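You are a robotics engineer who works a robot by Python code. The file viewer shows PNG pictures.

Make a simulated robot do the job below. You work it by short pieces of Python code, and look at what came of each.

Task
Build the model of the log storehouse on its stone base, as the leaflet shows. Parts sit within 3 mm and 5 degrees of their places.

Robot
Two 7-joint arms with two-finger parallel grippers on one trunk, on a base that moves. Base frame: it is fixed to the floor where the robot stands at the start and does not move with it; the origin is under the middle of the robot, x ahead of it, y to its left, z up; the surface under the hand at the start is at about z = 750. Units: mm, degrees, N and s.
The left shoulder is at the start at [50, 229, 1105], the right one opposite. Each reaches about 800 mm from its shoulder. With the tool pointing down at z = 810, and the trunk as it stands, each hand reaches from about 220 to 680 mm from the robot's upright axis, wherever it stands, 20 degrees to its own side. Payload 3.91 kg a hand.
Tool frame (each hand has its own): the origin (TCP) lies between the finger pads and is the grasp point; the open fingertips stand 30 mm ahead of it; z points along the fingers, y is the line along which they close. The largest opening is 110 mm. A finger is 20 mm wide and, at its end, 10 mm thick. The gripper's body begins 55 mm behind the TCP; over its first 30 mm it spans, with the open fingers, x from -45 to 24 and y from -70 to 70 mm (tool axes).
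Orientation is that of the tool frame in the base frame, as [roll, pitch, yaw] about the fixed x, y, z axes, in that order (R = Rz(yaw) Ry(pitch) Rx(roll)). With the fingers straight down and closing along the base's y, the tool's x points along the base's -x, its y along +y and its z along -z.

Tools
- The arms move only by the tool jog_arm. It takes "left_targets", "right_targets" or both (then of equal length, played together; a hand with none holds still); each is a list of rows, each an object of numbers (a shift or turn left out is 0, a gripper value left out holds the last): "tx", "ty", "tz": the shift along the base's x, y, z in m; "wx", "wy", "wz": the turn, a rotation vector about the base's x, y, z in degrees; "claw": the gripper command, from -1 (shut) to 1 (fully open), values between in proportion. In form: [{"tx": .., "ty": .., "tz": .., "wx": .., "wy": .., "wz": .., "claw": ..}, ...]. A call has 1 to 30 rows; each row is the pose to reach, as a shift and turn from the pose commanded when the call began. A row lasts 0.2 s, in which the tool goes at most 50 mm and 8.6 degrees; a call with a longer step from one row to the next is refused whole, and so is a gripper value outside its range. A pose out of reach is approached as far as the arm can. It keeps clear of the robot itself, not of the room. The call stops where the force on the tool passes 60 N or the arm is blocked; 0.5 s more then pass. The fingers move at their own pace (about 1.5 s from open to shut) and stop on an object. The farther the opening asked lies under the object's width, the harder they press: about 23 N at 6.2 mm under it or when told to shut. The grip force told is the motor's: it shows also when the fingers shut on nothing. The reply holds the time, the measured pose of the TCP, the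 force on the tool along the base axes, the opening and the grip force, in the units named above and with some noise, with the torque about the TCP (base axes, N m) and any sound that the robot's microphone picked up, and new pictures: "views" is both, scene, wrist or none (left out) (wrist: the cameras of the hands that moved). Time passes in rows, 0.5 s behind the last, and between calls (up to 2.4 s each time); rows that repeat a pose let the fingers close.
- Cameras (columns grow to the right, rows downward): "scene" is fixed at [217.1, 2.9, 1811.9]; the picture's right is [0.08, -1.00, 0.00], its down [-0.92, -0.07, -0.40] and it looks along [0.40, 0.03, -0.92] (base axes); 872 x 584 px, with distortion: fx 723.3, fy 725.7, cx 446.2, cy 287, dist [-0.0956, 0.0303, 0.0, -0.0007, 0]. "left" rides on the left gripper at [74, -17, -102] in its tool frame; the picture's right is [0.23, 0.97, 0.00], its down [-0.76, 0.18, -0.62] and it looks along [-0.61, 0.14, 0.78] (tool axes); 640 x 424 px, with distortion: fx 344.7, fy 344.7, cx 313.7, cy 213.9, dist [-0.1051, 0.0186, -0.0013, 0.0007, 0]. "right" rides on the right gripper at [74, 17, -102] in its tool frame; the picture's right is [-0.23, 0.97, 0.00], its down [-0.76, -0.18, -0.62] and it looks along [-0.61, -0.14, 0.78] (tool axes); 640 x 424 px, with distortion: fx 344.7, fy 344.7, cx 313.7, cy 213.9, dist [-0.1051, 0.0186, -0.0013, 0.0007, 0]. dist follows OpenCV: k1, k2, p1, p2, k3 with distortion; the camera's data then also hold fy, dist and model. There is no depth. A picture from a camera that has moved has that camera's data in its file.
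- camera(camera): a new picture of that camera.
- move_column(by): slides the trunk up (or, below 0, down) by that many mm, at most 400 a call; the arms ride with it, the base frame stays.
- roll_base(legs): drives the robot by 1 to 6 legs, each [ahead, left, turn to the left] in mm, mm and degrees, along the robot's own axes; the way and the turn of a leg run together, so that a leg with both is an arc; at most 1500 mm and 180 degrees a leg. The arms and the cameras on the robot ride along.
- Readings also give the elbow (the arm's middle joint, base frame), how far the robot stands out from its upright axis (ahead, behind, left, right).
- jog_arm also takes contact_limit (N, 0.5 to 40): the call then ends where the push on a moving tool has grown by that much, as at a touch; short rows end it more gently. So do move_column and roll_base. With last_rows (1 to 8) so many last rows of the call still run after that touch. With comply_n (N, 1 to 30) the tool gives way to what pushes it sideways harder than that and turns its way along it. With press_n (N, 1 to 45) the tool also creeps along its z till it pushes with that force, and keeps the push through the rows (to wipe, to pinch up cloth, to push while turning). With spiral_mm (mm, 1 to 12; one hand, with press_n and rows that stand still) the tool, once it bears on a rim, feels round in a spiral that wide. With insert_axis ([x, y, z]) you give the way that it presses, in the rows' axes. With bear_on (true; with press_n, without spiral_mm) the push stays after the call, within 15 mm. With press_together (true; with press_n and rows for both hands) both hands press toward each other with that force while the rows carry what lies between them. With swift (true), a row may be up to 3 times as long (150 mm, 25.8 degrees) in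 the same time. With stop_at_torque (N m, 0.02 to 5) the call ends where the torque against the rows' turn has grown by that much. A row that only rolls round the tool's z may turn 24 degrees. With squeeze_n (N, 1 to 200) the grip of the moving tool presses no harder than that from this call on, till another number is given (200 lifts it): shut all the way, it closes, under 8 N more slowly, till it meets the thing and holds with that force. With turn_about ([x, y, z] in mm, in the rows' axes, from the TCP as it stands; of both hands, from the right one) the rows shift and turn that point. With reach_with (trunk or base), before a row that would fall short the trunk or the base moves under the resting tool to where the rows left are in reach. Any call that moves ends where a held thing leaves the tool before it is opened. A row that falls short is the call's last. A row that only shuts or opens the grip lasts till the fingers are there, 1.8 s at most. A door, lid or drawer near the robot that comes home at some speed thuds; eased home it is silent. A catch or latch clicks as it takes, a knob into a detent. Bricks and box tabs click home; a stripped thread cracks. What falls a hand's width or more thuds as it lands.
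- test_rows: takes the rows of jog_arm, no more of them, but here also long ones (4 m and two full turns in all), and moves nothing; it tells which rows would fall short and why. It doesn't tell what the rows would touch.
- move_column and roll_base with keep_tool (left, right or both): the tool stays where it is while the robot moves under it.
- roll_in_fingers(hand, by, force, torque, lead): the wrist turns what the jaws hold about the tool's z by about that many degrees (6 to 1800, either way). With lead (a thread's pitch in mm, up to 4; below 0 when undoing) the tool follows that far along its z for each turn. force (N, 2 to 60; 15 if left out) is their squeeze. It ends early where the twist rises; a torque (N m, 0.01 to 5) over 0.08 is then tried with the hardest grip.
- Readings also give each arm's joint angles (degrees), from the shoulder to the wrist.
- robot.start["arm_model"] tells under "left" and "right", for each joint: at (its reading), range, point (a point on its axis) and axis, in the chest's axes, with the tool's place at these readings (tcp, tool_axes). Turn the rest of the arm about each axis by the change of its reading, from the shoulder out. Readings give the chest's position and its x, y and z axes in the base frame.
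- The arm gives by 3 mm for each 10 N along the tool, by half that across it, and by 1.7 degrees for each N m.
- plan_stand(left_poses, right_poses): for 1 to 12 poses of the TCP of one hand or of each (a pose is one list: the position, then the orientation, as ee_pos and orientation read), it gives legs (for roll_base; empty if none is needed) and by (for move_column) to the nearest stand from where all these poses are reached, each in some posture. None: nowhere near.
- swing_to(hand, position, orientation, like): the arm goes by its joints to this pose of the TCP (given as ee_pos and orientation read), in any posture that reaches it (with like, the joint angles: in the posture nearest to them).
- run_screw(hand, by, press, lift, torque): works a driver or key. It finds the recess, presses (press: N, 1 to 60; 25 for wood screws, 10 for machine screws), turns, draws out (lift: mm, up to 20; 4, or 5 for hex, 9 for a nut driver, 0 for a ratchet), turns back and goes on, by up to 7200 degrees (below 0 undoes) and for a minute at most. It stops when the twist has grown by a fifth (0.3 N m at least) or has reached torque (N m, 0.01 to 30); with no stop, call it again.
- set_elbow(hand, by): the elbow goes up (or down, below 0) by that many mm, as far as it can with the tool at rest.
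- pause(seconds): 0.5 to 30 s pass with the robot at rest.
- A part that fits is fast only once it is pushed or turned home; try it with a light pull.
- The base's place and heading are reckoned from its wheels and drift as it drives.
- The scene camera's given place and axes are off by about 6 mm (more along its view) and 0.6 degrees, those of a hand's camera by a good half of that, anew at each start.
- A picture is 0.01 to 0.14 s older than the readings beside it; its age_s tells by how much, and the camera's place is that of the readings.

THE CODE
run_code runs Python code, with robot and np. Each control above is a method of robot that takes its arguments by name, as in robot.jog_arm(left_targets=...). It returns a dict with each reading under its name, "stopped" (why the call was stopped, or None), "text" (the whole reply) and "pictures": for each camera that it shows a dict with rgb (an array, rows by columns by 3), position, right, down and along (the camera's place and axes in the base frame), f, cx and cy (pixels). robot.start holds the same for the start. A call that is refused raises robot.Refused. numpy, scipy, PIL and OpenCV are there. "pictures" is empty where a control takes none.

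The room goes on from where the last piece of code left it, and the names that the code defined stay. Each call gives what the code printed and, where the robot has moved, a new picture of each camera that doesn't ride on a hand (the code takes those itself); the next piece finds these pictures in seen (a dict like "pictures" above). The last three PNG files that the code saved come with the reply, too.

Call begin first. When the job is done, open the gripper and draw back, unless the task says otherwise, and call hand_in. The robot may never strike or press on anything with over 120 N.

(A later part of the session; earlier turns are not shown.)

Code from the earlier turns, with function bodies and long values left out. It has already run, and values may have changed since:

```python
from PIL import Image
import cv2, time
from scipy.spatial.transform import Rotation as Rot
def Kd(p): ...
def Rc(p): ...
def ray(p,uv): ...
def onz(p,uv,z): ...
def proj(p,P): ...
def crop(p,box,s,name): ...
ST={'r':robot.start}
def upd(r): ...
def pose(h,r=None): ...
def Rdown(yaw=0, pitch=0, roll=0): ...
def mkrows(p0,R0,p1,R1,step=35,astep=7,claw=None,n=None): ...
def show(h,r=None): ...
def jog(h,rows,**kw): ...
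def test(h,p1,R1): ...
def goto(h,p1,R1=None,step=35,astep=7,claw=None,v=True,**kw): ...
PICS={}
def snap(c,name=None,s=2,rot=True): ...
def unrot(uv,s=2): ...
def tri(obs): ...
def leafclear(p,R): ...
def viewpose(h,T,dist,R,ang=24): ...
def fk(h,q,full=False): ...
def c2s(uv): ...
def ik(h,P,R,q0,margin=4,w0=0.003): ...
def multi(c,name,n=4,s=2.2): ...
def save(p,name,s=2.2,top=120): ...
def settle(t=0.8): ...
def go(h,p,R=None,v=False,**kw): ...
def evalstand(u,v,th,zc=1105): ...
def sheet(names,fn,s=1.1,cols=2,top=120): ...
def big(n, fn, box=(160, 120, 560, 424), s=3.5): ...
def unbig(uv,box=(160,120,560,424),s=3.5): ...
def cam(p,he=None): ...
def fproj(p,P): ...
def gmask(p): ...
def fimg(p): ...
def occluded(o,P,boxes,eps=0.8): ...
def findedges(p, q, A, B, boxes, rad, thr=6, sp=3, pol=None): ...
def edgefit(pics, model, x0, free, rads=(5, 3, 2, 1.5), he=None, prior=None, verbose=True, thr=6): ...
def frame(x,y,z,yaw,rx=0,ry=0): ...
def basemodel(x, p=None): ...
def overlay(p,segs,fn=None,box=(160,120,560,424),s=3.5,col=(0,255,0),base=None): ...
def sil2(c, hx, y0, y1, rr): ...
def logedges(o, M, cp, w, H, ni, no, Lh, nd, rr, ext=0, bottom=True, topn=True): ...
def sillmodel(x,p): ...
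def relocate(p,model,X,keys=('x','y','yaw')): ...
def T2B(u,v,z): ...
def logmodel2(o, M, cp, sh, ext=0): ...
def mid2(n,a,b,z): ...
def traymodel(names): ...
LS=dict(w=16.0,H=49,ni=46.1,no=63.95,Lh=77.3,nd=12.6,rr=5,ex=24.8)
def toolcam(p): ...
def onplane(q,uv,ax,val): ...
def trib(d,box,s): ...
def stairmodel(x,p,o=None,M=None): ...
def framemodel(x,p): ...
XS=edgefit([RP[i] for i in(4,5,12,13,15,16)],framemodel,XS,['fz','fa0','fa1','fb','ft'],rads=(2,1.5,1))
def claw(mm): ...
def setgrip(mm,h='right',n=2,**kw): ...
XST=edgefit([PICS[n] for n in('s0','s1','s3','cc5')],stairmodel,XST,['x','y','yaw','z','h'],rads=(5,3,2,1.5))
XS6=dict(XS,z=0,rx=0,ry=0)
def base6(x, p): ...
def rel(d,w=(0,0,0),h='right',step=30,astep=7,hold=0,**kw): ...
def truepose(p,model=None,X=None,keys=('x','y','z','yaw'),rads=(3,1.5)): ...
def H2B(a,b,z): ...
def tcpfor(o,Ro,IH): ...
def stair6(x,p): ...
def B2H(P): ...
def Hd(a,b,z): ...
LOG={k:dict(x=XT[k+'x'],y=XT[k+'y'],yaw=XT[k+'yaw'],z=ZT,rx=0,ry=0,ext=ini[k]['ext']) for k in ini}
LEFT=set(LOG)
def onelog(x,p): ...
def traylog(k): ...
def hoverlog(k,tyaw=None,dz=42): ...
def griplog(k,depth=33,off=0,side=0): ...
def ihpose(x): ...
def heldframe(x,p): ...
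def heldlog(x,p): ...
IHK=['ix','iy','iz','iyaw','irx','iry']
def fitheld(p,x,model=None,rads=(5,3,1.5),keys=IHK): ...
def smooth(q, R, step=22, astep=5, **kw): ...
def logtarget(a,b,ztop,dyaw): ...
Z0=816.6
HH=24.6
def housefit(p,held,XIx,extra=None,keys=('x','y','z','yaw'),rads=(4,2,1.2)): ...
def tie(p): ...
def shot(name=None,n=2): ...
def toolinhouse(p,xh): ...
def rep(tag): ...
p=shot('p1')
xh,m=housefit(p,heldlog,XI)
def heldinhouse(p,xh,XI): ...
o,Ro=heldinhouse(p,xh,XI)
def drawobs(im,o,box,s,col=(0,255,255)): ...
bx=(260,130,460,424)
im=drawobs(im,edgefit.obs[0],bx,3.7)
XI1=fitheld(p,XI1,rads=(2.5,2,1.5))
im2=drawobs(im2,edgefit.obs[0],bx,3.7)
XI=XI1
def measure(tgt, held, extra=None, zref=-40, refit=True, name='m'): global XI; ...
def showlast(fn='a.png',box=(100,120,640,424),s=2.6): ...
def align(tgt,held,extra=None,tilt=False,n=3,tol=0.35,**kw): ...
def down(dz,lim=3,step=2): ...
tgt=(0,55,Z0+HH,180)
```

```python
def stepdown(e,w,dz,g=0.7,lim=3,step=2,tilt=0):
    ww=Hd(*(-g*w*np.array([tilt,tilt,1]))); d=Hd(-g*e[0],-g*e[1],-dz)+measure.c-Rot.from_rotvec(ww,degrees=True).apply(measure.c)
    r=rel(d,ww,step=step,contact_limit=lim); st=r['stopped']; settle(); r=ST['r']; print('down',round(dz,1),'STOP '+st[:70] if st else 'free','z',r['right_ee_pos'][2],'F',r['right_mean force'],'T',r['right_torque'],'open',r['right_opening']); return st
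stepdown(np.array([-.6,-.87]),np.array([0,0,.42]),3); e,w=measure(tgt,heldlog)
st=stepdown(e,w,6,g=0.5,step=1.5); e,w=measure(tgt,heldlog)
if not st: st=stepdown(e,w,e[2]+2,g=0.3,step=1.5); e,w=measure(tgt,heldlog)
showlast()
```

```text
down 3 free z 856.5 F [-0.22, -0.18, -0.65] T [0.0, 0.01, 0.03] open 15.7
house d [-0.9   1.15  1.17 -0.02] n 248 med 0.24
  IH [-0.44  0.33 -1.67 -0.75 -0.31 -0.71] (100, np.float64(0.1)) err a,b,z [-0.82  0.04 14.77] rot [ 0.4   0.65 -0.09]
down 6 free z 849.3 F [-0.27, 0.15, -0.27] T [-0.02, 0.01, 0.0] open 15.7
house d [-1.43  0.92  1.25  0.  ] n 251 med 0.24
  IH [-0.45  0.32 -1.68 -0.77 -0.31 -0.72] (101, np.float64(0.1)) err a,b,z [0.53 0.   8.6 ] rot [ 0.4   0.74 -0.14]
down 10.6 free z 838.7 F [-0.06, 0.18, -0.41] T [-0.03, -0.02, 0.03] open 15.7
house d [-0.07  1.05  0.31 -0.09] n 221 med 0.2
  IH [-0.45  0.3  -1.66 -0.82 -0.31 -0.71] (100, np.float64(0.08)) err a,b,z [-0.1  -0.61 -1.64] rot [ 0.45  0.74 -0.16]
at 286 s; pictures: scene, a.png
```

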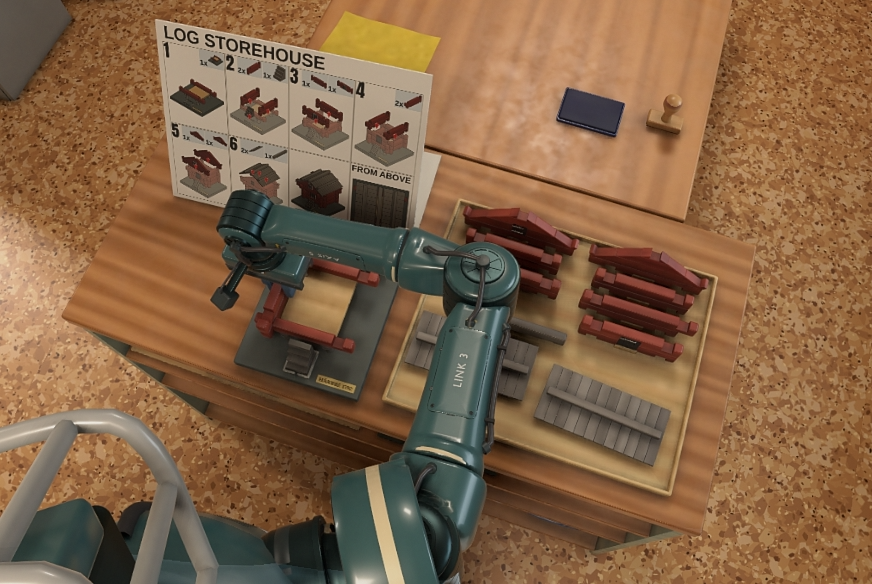

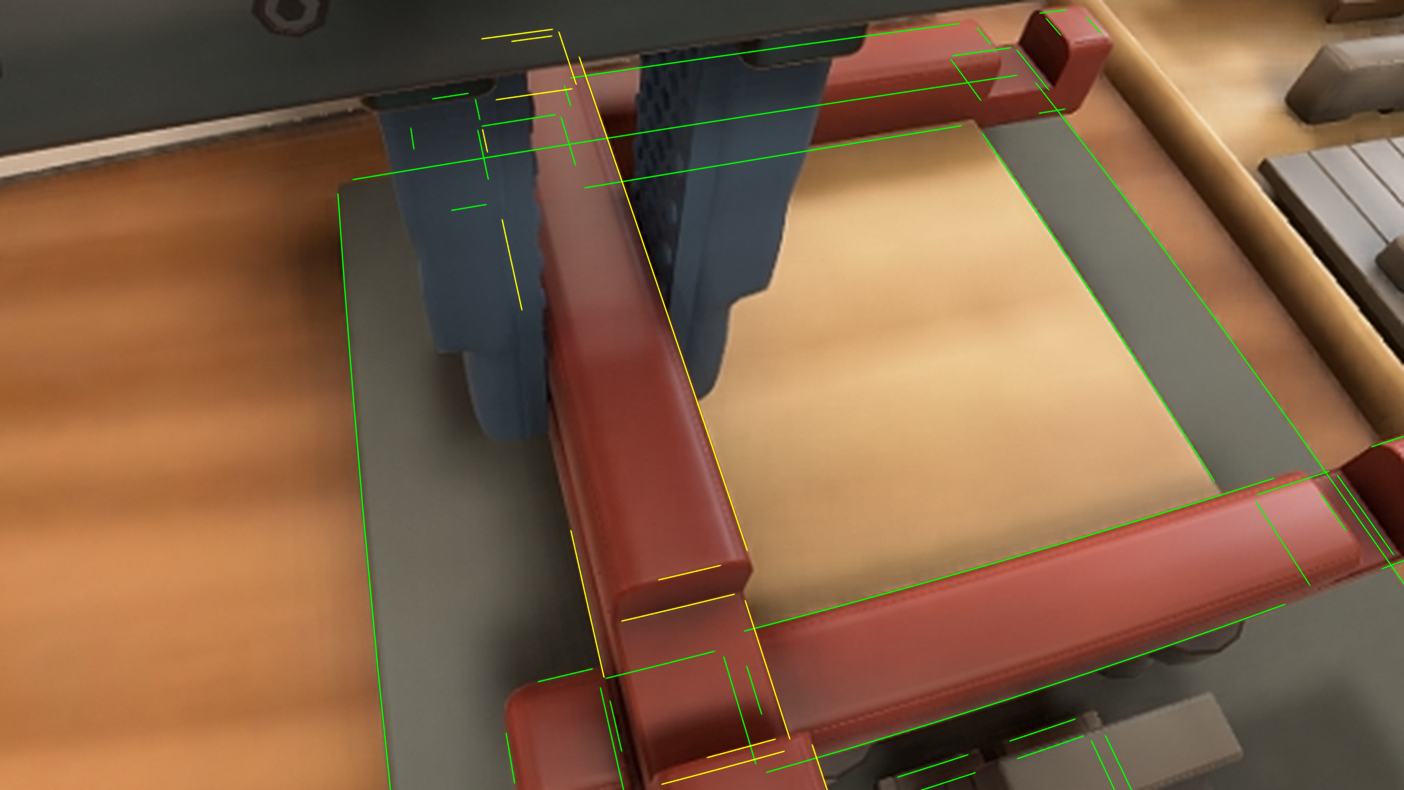

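```python
st=stepdown(e,w,6,g=0.3,step=0.75,lim=2.5); e,w=measure(tgt,heldlog)
```

```text
down 6 STOP stopped in row 3 (right hand): the force on the tool changed by as muc z 838.4 F [0.14, 0.16, 0.0] T [0.05, 0.05, 0.0] open 15.7
house d [-0.13  1.01  0.27 -0.11] n 224 med 0.19
  IH [-0.44  0.28 -1.71 -0.85 -0.32 -0.69] (100, np.float64(0.08)) err a,b,z [-0.14 -0.56 -1.85] rot [ 0.45  0.8  -0.17]
at 288 s; pictures: scene
```

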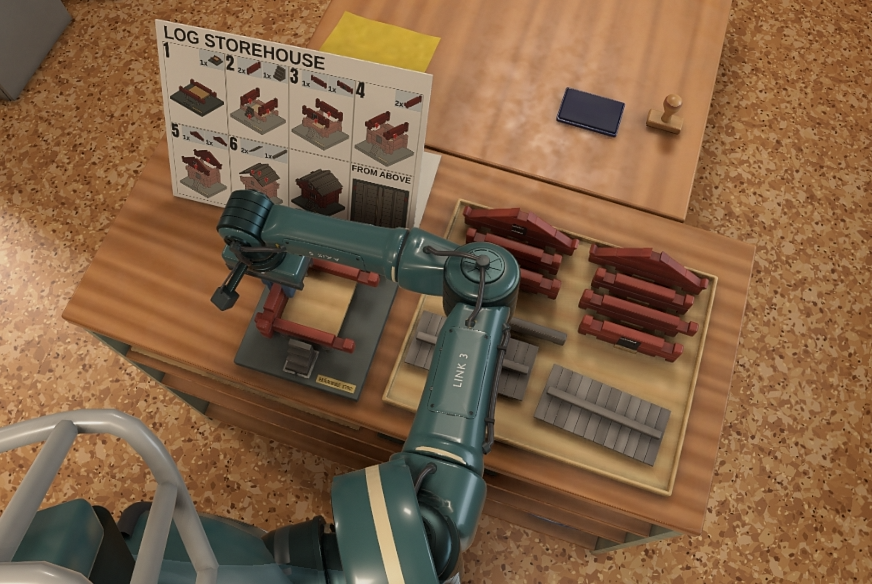

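```python
def release(op=25,up=45):
    setgrip(op,n=3); settle(0.5); r=rel((0,0,up),step=8,contact_limit=3); 
    if r['stopped']: show('right',r); raise RuntimeError('touch on the way up')
release()
PLACED={'S1L':dict(a=0,b=55,z=Z0+HH,dy=180,ext=0,kind='log')}
def placedmodel(x,p,d):
    # d: pose in the house frame; x: house offset
    o0,M0=frame(XS['x'],XS['y'],800,XS['yaw']); o,M=frame(x['x'],x['y'],800+x['z'],x['yaw'],x['rx'],x['ry'])
    oo=o+M@np.array([d['a'],d['b'],d['z']-800]); MM=M@frame(0,0,0,d['dy'],d.get('rx',0),d.get('ry',0))[1]
    if d['kind']=='log': return logmodel2(oo,MM,cam(p)['position'],LS,ext=LS['ex']*d['ext'])
    return KIND[d['kind']](oo,MM,cam(p)['position'])
def stairboxes(x,p):
    o,M=frame(x['x'],x['y'],x['z'],x['yaw']); return stairmodel(XST,p,o+M@[-89.4,0,766.5],M)[1]
def house(x,p,use=True):
    S,B=base6(x,p); B=B+stairboxes(x,p)
    for k,d in PLACED.items():
        s,b=placedmodel(x,p,d); B=B+b
        if use and d.get('ok'): S=S+s
    return S,B
def survey(views,keys,fit=('a','b','z','dy'),fn='a.png',extra=()):
    ps=[]
    for yaw,pitch,a,b,z in views:
        smooth(H2B(a,b,z),Rdown(XS['yaw']+yaw,pitch),step=30,astep=7); ps.append(shot('sv%d'%len(ps)))
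    return refit(ps,keys,fit,fn)
def refit(ps,keys,fit=('a','b','z','dy'),fn='a.png'):
    qs=[]
    for p in ps:
        for k in keys: PLACED[k]['ok']=False
        xh=edgefit([p],house,XS6,['x','y','z','yaw'],rads=(4,2,1.2),prior={'z':1},verbose=False); q=dict(p); q['xh']=xh; qs.append(q); print('house d',np.array([xh[k]-XS6[k] for k in('x','y','z','yaw')]),len(edgefit.rs[0]),np.median(np.abs(edgefit.rs[0])).round(2))
    for k in keys:
        cache={}
        def m(d,p):
            if id(p) not in cache:
                sv=PLACED.pop(k); cache[id(p)]=house(p['xh'],p)[1]; PLACED[k]=sv
            s,b=placedmodel(p['xh'],p,d); return s,b+cache[id(p)]
        d0=dict({'rx':0,'ry':0},**PLACED[k]); print(k,end=' '); PLACED[k]=edgefit(qs,m,d0,list(fit),rads=(3,2,1.2)); PLACED[k]['ok']=True
    ims=[]
    for q in qs:
        im=overlay(q,[],box=(120,120,600,424),s=1.5 if len(qs)>1 else 3)
        for k in keys: im=overlay(q,placedmodel(q['xh'],q,PLACED[k])[0],box=(120,120,600,424),s=1.5 if len(qs)>1 else 3,base=im)
        ims.append(im)
    Image.fromarray(np.hstack(ims)).save(fn); return qs
rel((0,0,30)); setgrip(110)
qs=survey([(0,0,-20,0,930),(-90,0,0,20,930)],['S1L'],fit=('a','b','z','dy','rx','ry'))
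```

```text
house d [-0.09 -0.07  1.09 -0.12] 327 0.13
house d [-0.33  0.6   0.59  0.04] 403 0.2
S1L {'a': -0.34, 'b': 54.55, 'z': 841.7, 'dy': 180.04, 'rx': -0.04, 'ry': -0.29}
n [82, 82] med [0.18, 0.09]
at 301 s; pictures: scene, a.png
```

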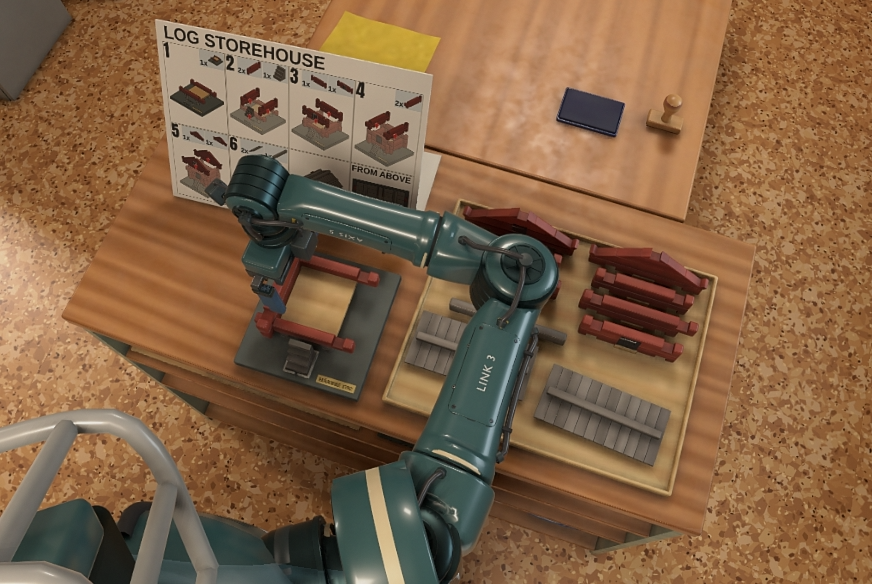

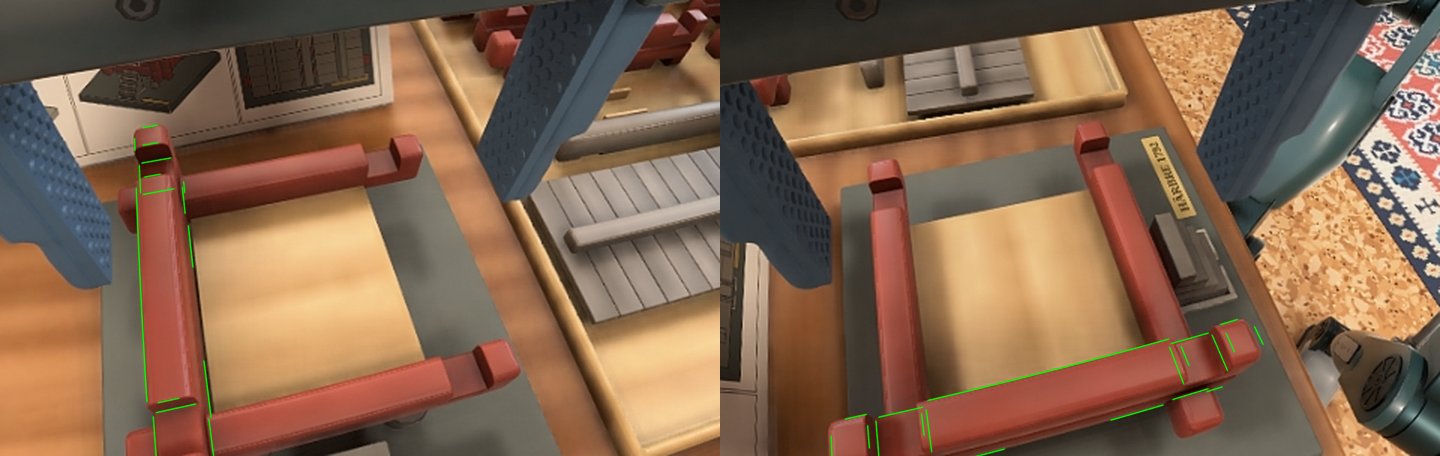

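```python
HH=25.0
setgrip(24); x=hoverlog('L3')
x=griplog('L3'); p=shot('g1'); big('g1','a.png')
```

```text
{'x': 717.59, 'y': -69.54, 'yaw': 74.39}
n [117] med [0.22]
shift [np.float64(1.36), np.float64(-0.15), np.float64(-0.1)] tcp [717.4 -69.4 843.9]
right pos [717.0, -69.0, 802.1] ori [-179.8, -0.4, 74.6] F [0.0, -0.3, 1.0] T [-0.01, 0.01, -0.01] open 24.0 grip 0.0 stop None t 311.1
{'x': 717.4, 'y': -69.63, 'yaw': 74.49}
n [106] med [0.16]
log in tool before [-0.49  0.54 -1.61]
right pos [717.0, -69.0, 802.2] ori [-179.8, -0.4, 74.6] F [0.6, 1.2, 1.1] T [0.02, -0.02, 0.0] open 15.3 grip 23.2 stop None t 312.9
at 313 s; pictures: scene, hv.png, a.png
```

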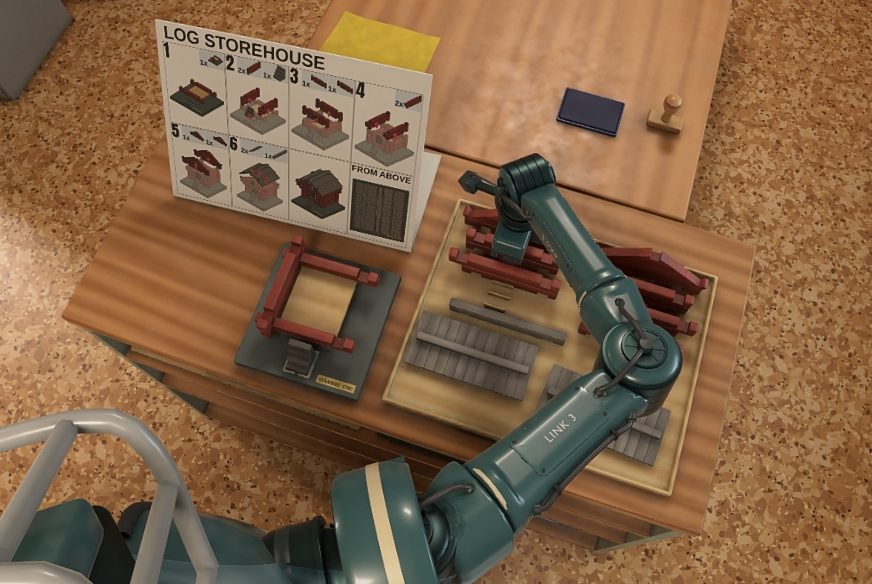

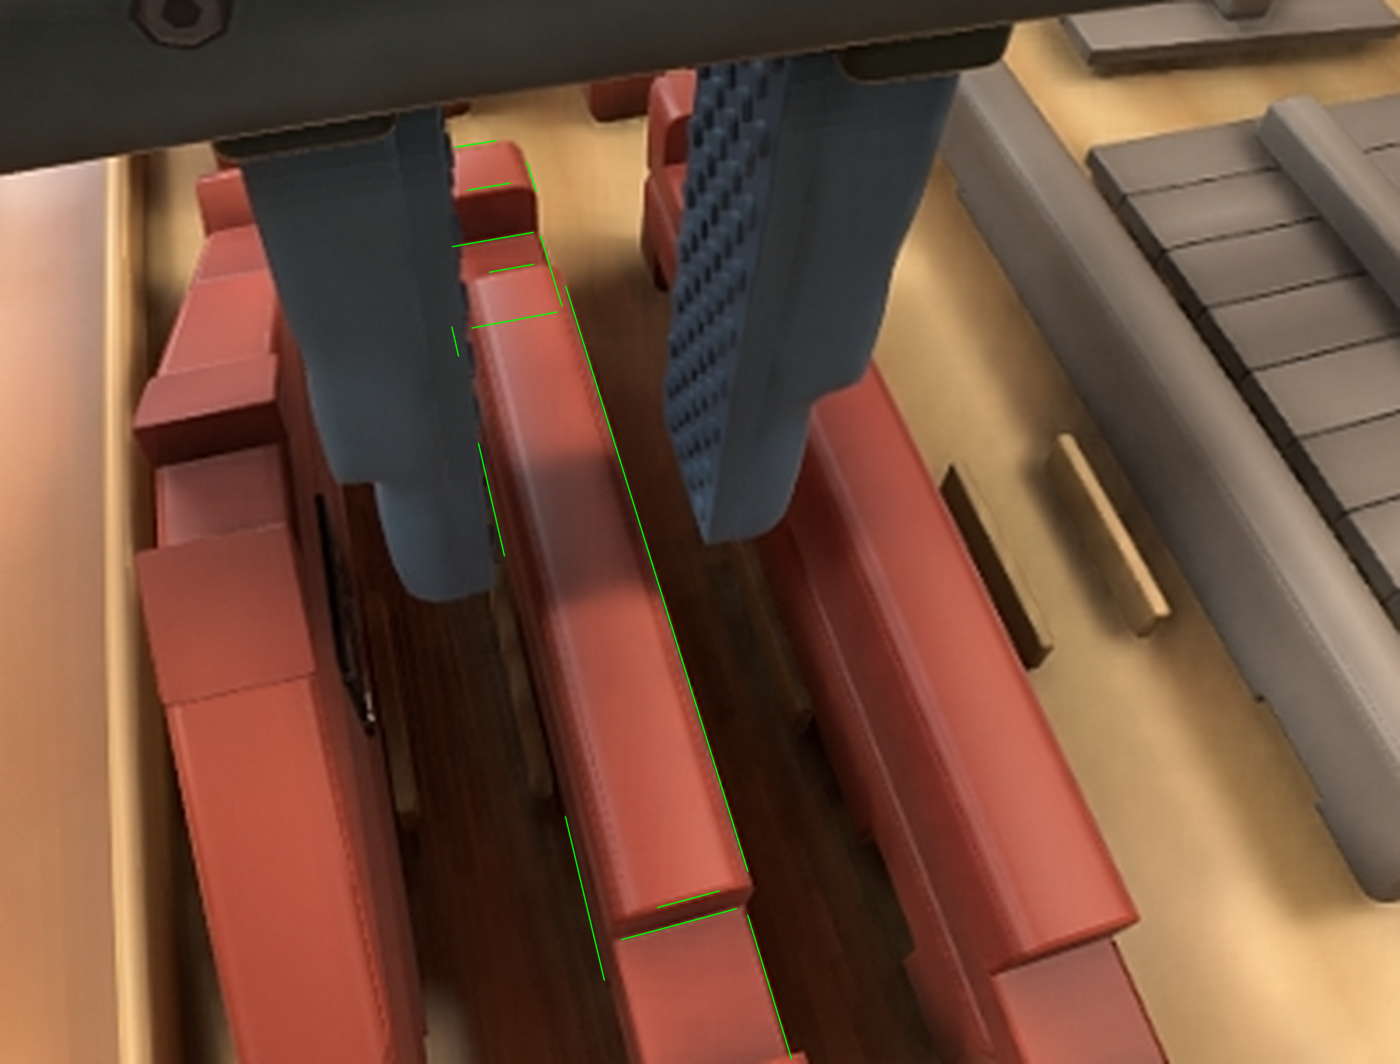

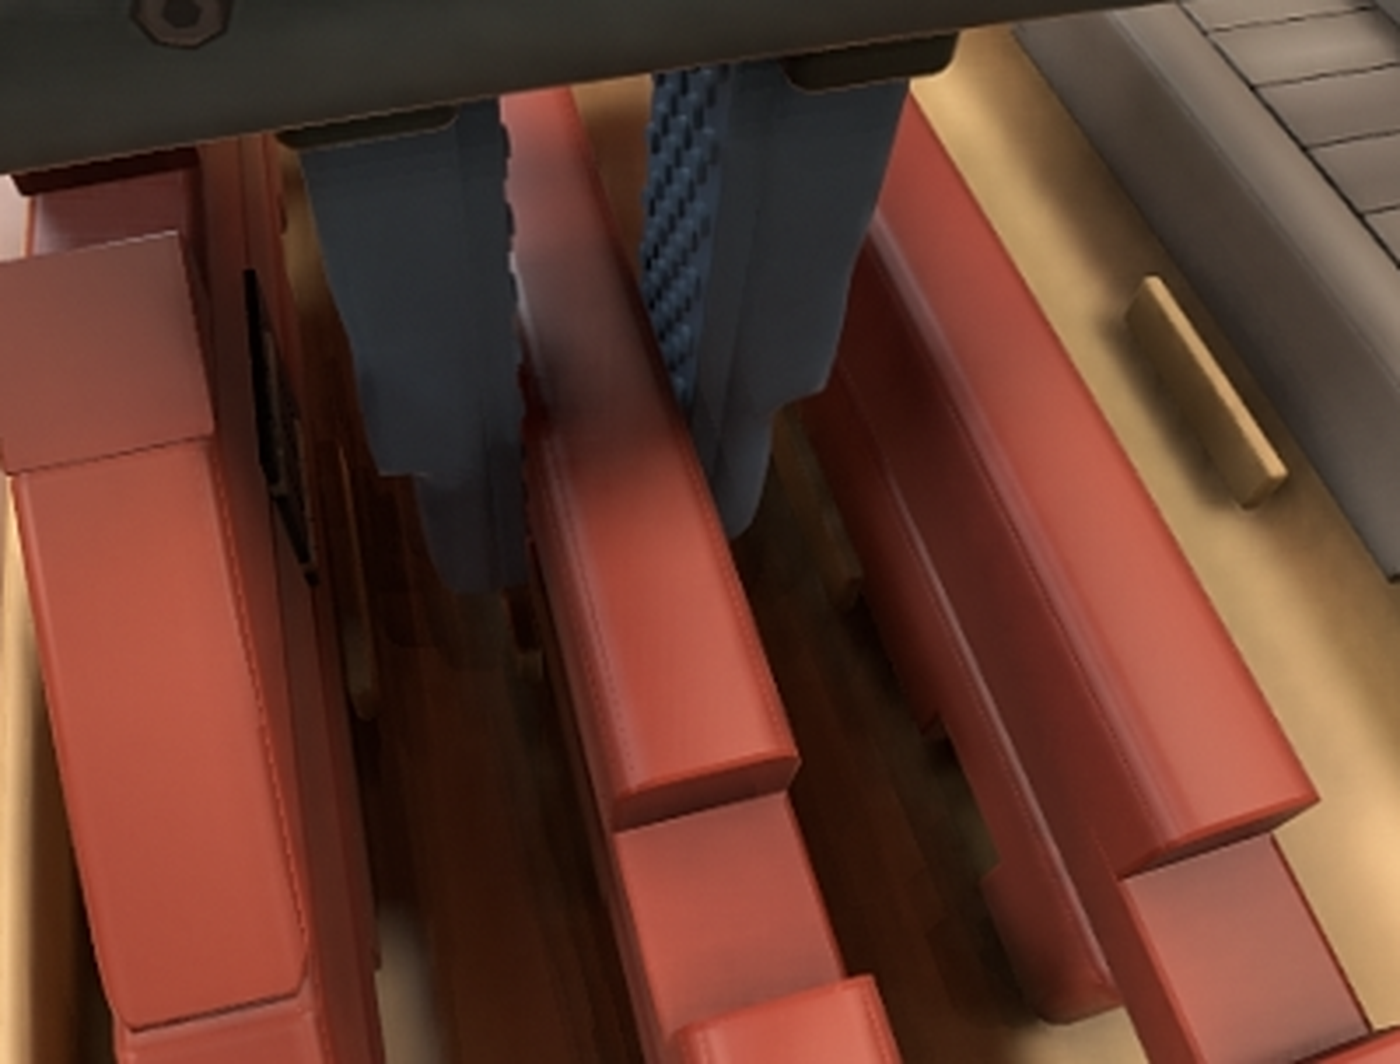

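```python
def lift(z,first=18):
    r=rel((0,0,first),step=6,contact_limit=5)
    if r['stopped']: show('right',r); raise RuntimeError('touch at lift')
    settle(0.5); P,R=pose('right'); smooth([P[0],P[1],z],R)
def bring(tgt,held,hov=31,via=None,zc=None):
    global XI
    o,Ro=logtarget(*tgt); q,R=tcpfor(o+[0,0,hov],Ro,ihpose(XI)); P,R0=pose('right'); zc=zc or max(P[2],q[2]+15)
    for v in via or []: smooth([v[0],v[1],zc],Rdown(v[2]))
    smooth([q[0],q[1],zc],R); show('right'); smooth(q,R,step=8)
def insert(tgt,held,extra=house,bias=0,**kw):
    e,w=measure(tgt,held,extra,**kw)
    if np.abs(e[:2]).max()>6 or np.abs(w).max()>4: raise RuntimeError('far off')
    for lvl,g in [(26,1.0),(20,0.8),(14.5,0.6),(7,0.5)]:
        st=stepdown(e,w,max(e[2]+bias-lvl,1),g=g,step=1.5); e,w=measure(tgt,held,extra,**kw)
        if st: return st,e,w
    st=stepdown(e,w,e[2]+bias+4,g=0.3,step=1.0,lim=2.5); e,w=measure(tgt,held,extra,**kw)
    return st,e,w
LEFT.discard('L3'); XI=dict(ix=-0.5,iy=0.35,iz=-1.5,iyaw=-0.7,irx=-0.3,iry=-0.5,ext=0)
lift(900); tgt=(0,-55,Z0+HH,180); bring(tgt,heldlog,hov=33)
e,w=measure(tgt,heldlog,house); showlast()
```

```text
right pos [588.6, 165.9, 901.0] ori [179.9, 0.9, 167.1] F [0.8, 1.2, -1.1] T [0.0, -0.04, 0.0] open 15.3 grip 22.9 stop None t 322.9
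house d [ 0.01 -0.24  0.04 -0.16] n 256 med 0.2
  IH [-1.29  0.31 -0.55 -0.62 -0.33 -0.62] (91, np.float64(0.09)) err a,b,z [ 1.09 -0.02 30.5 ] rot [-0.13  0.3   0.02]
at 325 s; pictures: scene, a.png
```

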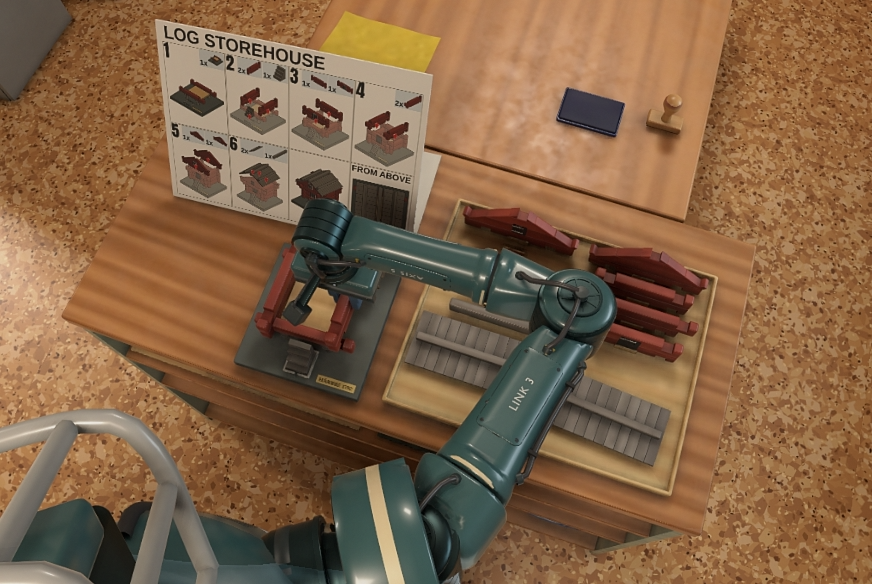

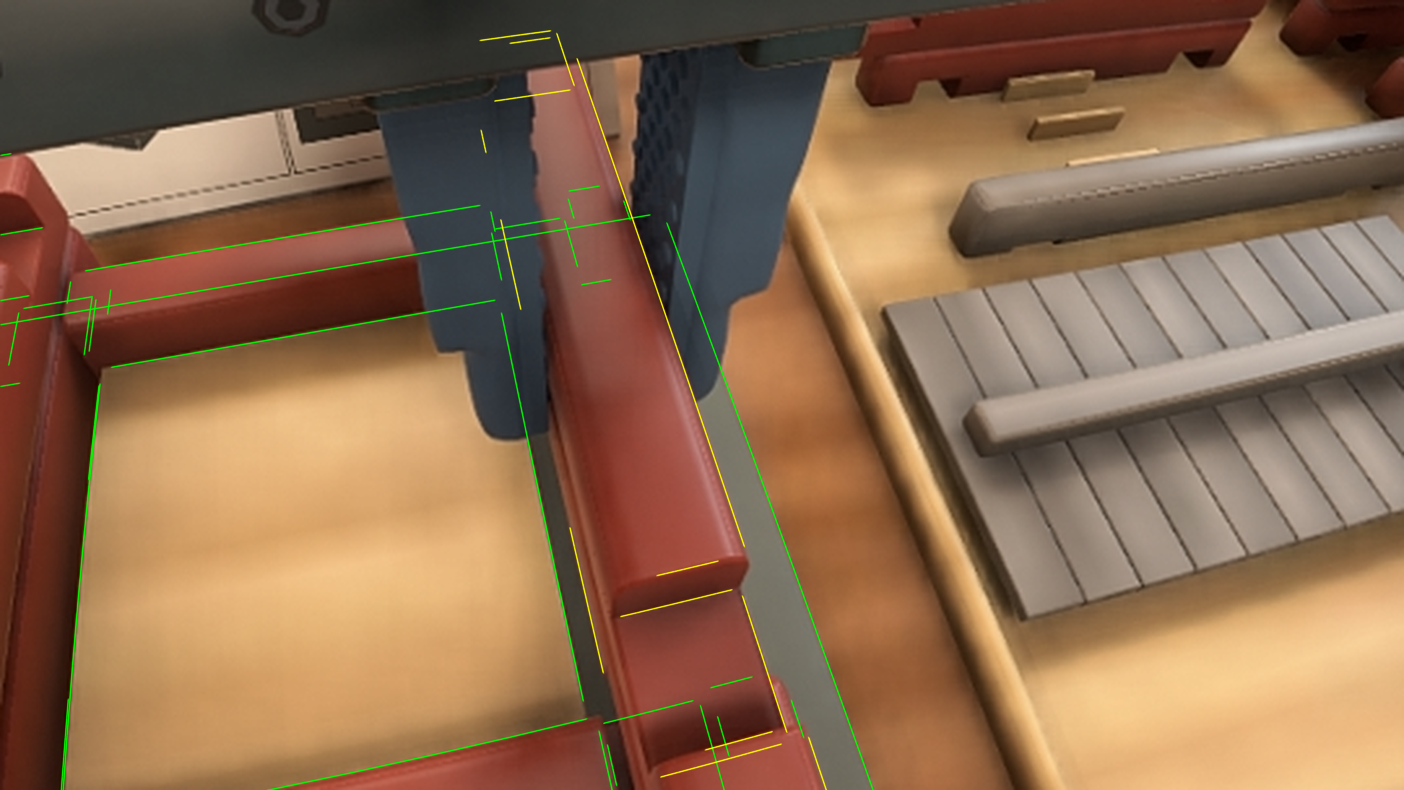

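```python
st,e,w=insert(tgt,heldlog,bias=2.3); showlast()
```

```text
house d [ 0.01 -0.23  0.03 -0.17] n 256 med 0.19
  IH [-1.3   0.29 -0.48 -0.62 -0.35 -0.64] (90, np.float64(0.11)) err a,b,z [ 1.1  -0.03 30.42] rot [-0.11  0.33  0.02]
down 6.7 free z 867.2 F [-0.32, 0.06, -0.3] T [0.01, -0.01, 0.0] open 15.3
house d [ 0.43  0.3   1.65 -0.22] n 258 med 0.19
  IH [-1.32  0.27 -0.37 -0.62 -0.37 -0.64] (91, np.float64(0.09)) err a,b,z [-0.12  0.54 23.9 ] rot [-0.14  0.34  0.02]
down 6.2 free z 858.2 F [0.01, -0.09, -0.63] T [0.01, -0.02, 0.01] open 15.3
house d [ 0.78  0.52 -0.26 -0.23] n 258 med 0.19
  IH [-1.34  0.26 -0.27 -0.63 -0.36 -0.61] (96, np.float64(0.1)) err a,b,z [ 0.43  0.49 17.33] rot [-0.17  0.29  0.01]
down 5.1 free z 854.4 F [-0.13, 0.03, -0.82] T [-0.03, 0.04, 0.0] open 15.3
house d [ 0.65  0.66 -0.26 -0.16] n 244 med 0.21
  IH [-1.35  0.21 -0.24 -0.69 -0.35 -0.57] (95, np.float64(0.12)) err a,b,z [ 0.01 -0.02 12.27] rot [-0.15  0.27 -0.12]
down 7.6 free z 847.3 F [0.29, 0.33, -0.44] T [0.0, -0.01, -0.02] open 15.3
house d [ 0.93  0.08  0.82 -0.07] n 239 med 0.32
  IH [-1.37  0.18 -0.18 -0.73 -0.28 -0.54] (95, np.float64(0.11)) err a,b,z [-0.82 -0.18  5.18] rot [-0.26  0.1   0.26]
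down 11.5 STOP stopped in row 10 (right hand): the force on the tool changed by as mu z 839.4 F [-0.14, 1.59, -0.16] T [0.1, 0.03, -0.09] open 15.3
house d [ 0.88  0.65 -0.31 -0.06] n 167 med 0.2
  IH [-1.36  0.24 -0.23 -0.98  0.24 -0.58] (88, np.float64(0.1)) err a,b,z [-0.27 -1.1  -1.67] rot [-0.67  0.25 -0.27]
at 337 s; pictures: scene, a.png
```

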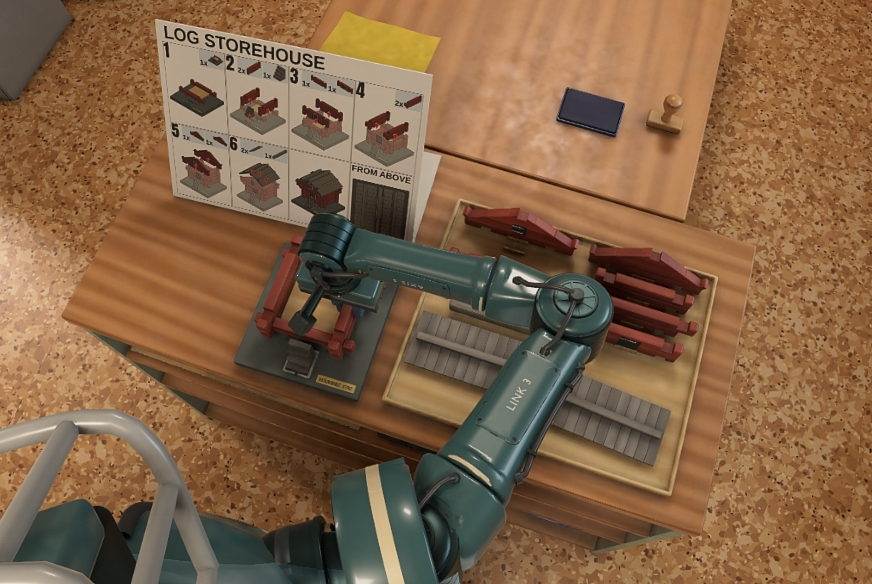

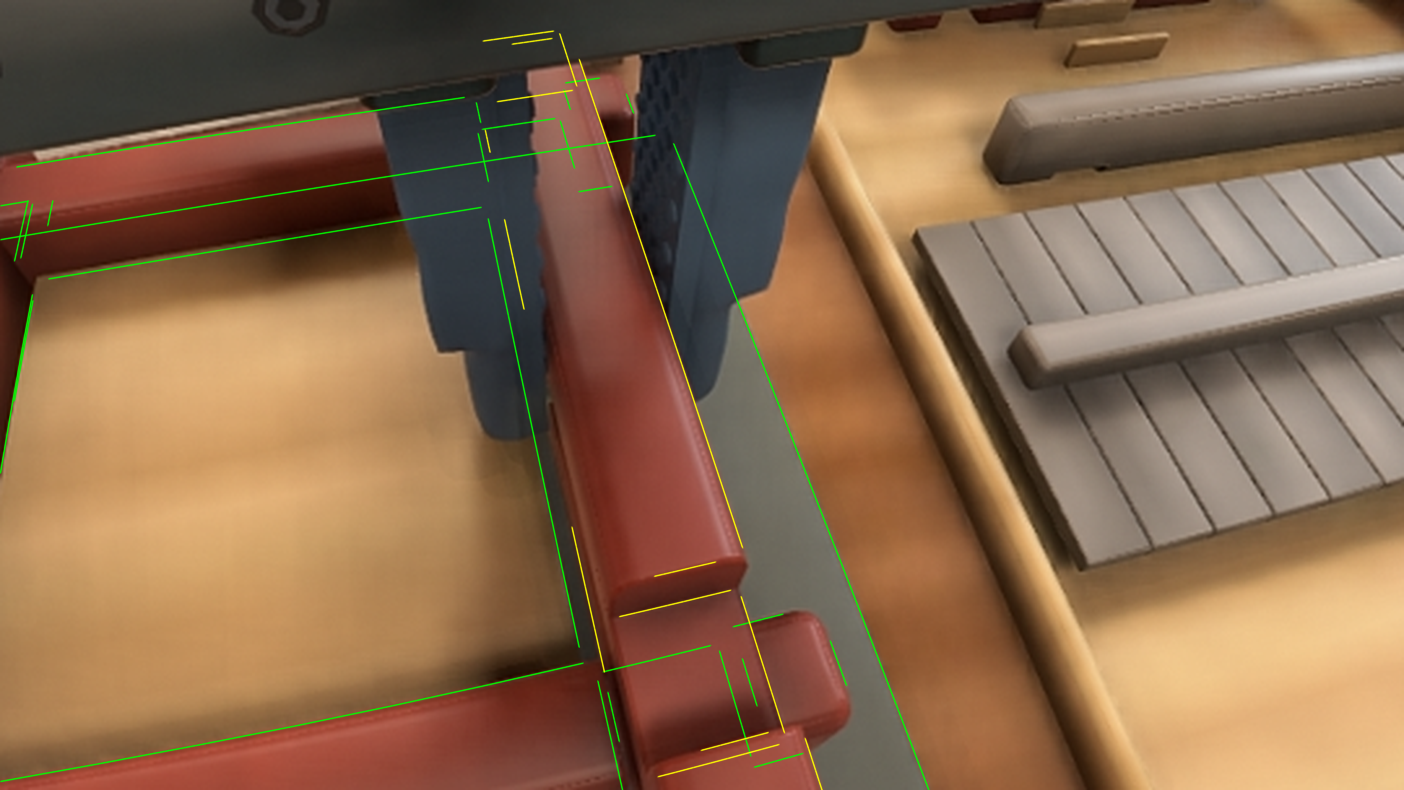

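```python
rel(Hd(0,0.7,0)); settle(); e,w=measure(tgt,heldlog,house); print(ST['r']['right_mean force'])
release(); rel((0,0,30)); setgrip(110)
PLACED['S1R']=dict(a=0,b=-55.5,z=Z0+HH,dy=180,ext=0,kind='log')
qs=survey([(0,0,-20,0,930),(-90,0,0,20,930)],['S1R','S1L'],fit=('a','b','z','dy','rx'))
```

```text
house d [ 0.86  0.63 -0.29 -0.09] n 172 med 0.22
  IH [-1.36  0.24 -0.24 -1.    0.26 -0.62] (88, np.float64(0.1)) err a,b,z [-0.28 -0.99 -1.66] rot [-0.79  0.28 -0.15]
[0.28, 1.27, -0.05]
house d [-0.55  0.09  1.27 -0.15] 292 0.19
house d [ 0.15  1.35  0.54 -0.04] 335 0.16
S1R {'a': -0.14, 'b': -54.43, 'z': 842.43, 'dy': 180.38, 'rx': 0.4}
n [88, 94] med [0.22, 0.17]
S1L {'a': 0.62, 'b': 54.44, 'z': 841.14, 'dy': 180.03, 'rx': -0.09}
n [82, 124] med [0.39, 0.12]
at 351 s; pictures: scene, a.png
```

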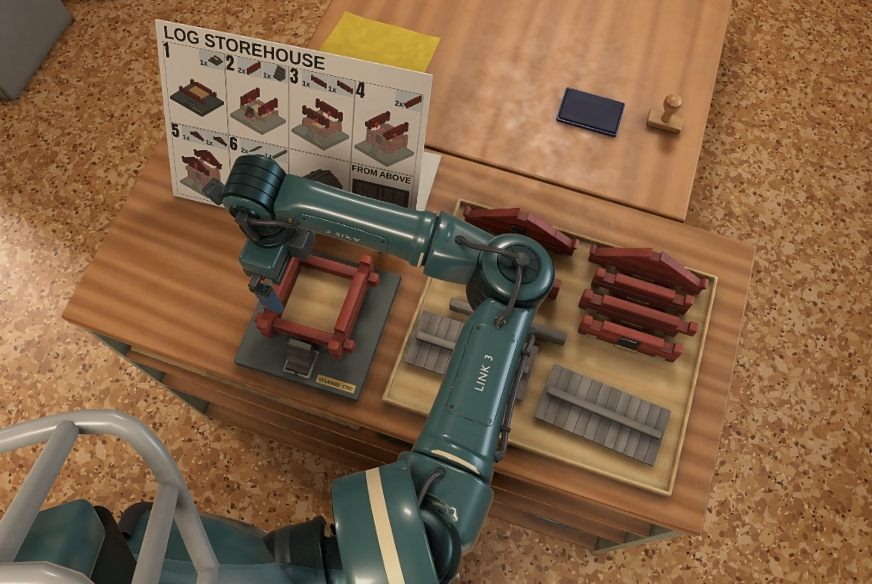

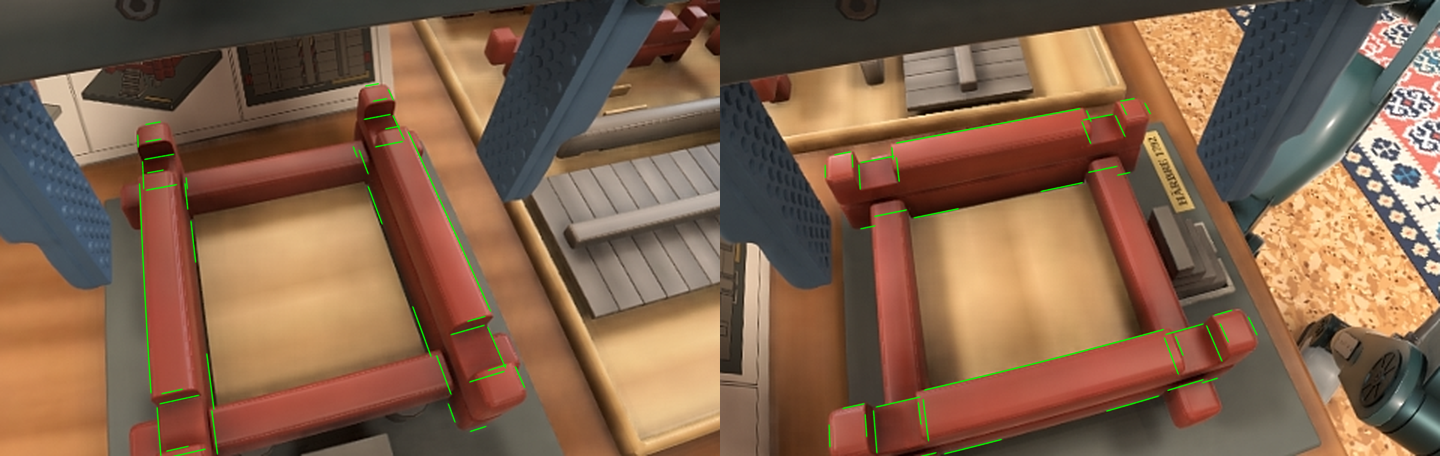

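```python
LS['H']=50; ZT=804.3
for k in LOG: LOG[k]['z']=ZT
for k in PLACED: PLACED[k].update(z=Z0+HH,rx=0,ry=0)
def jointfit(ps,keys,fit=('a','b','dy'),fn='a.png',iters=2,pk=('x','y','z','yaw','rx','ry')):
    # alternate: pose of each view against the whole house, then the parts
    qs=[dict(p) for p in ps]
    for it in range(iters):
        for k in keys: PLACED[k]['ok']=it>0
        for q in qs: q['xh']=edgefit([q],house,q.get('xh',XS6),list(pk),rads=(4,2,1.2) if it==0 else (1.5,),prior={'z':1,'rx':0.15,'ry':0.15},verbose=False); q['med']=np.median(np.abs(edgefit.rs[0]))
        for k in keys:
            cache={}
            def m(d,p):
                if id(p) not in cache:
                    sv=PLACED.pop(k); cache[id(p)]=house(p['xh'],p)[1]; PLACED[k]=sv
                s,b=placedmodel(p['xh'],p,d); return s,b+cache[id(p)]
            d0=dict({'rx':0,'ry':0},**PLACED[k]); v=it==iters-1
            if v: print(k,end=' ')
            PLACED[k]=edgefit(qs,m,d0,list(fit),rads=(3,2,1.2) if it==0 else (1.5,),verbose=v); PLACED[k]['ok']=True
    for q in qs: print('view',np.array([q['xh'][k]-XS6[k] for k in pk]),q['med'].round(2))
    ims=[]
    for q in qs:
        im=overlay(q,[],box=(120,120,600,424),s=1.5)
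        for k in keys: im=overlay(q,placedmodel(q['xh'],q,PLACED[k])[0],box=(120,120,600,424),s=1.5,base=im)
        ims.append(im)
    while len(ims)%2: ims.append(ims[0]*0)
    Image.fromarray(np.vstack([np.hstack(ims[i:i+2]) for i in range(0,len(ims),2)])).save(fn); return qs
def views(vs):
    ps=[]
    for yaw,pitch,a,b,z in vs:
        smooth(H2B(a,b,z),Rdown(XS['yaw']+yaw,pitch),step=35,astep=8); ps.append(shot('sv%d'%len(ps)))
    return ps
ps=[PICS['sv0'],PICS['sv1']]+views([(-90,-18,0,-10,930),(0,-18,15,-10,930)])
t0=time.time(); qs=jointfit(ps,['S1R','S1L']); print(time.time()-t0)
```

```text
S1R {'a': 0.41, 'b': -55.27, 'dy': 180.36}
n [100, 100, 99, 97] med [0.43, 0.18, 0.28, 0.17]
S1L {'a': 0.48, 'b': 54.59, 'dy': 180.05}
n [83, 124, 83, 60] med [0.38, 0.15, 0.14, 0.3]
view [-0.43  0.06  0.72 -0.09 -0.18 -0.58] 0.23
view [ 0.16  1.22  0.38 -0.05  0.    0.06] 0.16
view [ 0.24  0.26 -0.06  0.09  0.14  0.17] 0.15
view [ 0.78 -0.25  0.26  0.04 -0.42 -0.12] 0.15
21.021167516708374
at 357 s; pictures: scene, a.png
```

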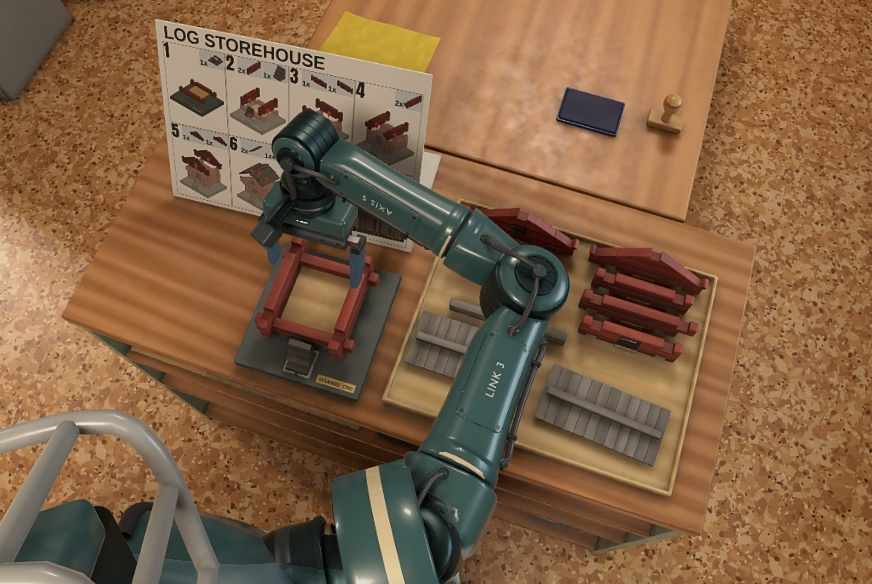

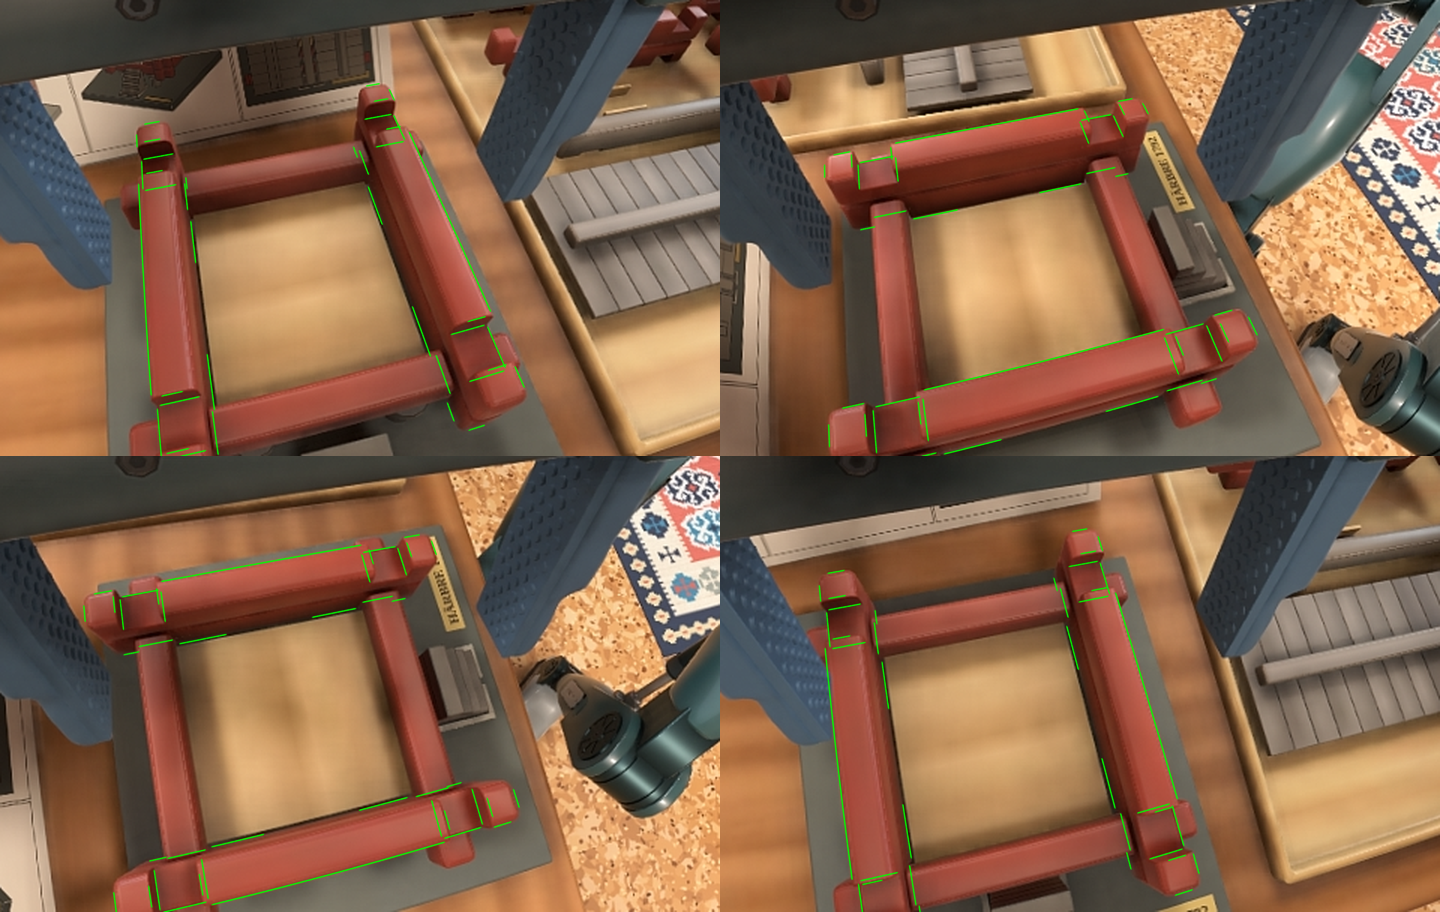

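```python
setgrip(24); x=hoverlog('R3')
x=griplog('R3'); p=shot('g1'); overlay(p,onelog(LOG['R3'],p)[0],'a.png',s=2.5);
```

```text
{'x': 663.53, 'y': -272.07, 'yaw': 74.45}
n [105] med [0.3]
shift [np.float64(1.09), np.float64(-0.68), np.float64(0.14)] tcp [ 661.6 -270.2  846.9]
right pos [664.6, -273.2, 802.2] ori [-179.8, -0.1, 74.3] F [0.1, -0.6, 0.5] T [-0.02, 0.0, 0.0] open 23.5 grip 0.0 stop None t 369.3
{'x': 664.35, 'y': -271.71, 'yaw': 74.54}
n [105] med [0.15]
log in tool before [ 1.37 -0.65 -2.1 ]
right pos [664.1, -273.1, 802.2] ori [-179.6, -0.1, 74.4] F [-2.4, 0.9, -0.7] T [0.01, 0.08, 0.04] open 15.5 grip 22.6 stop None t 371.0
at 371 s; pictures: scene, hv.png, a.png
```

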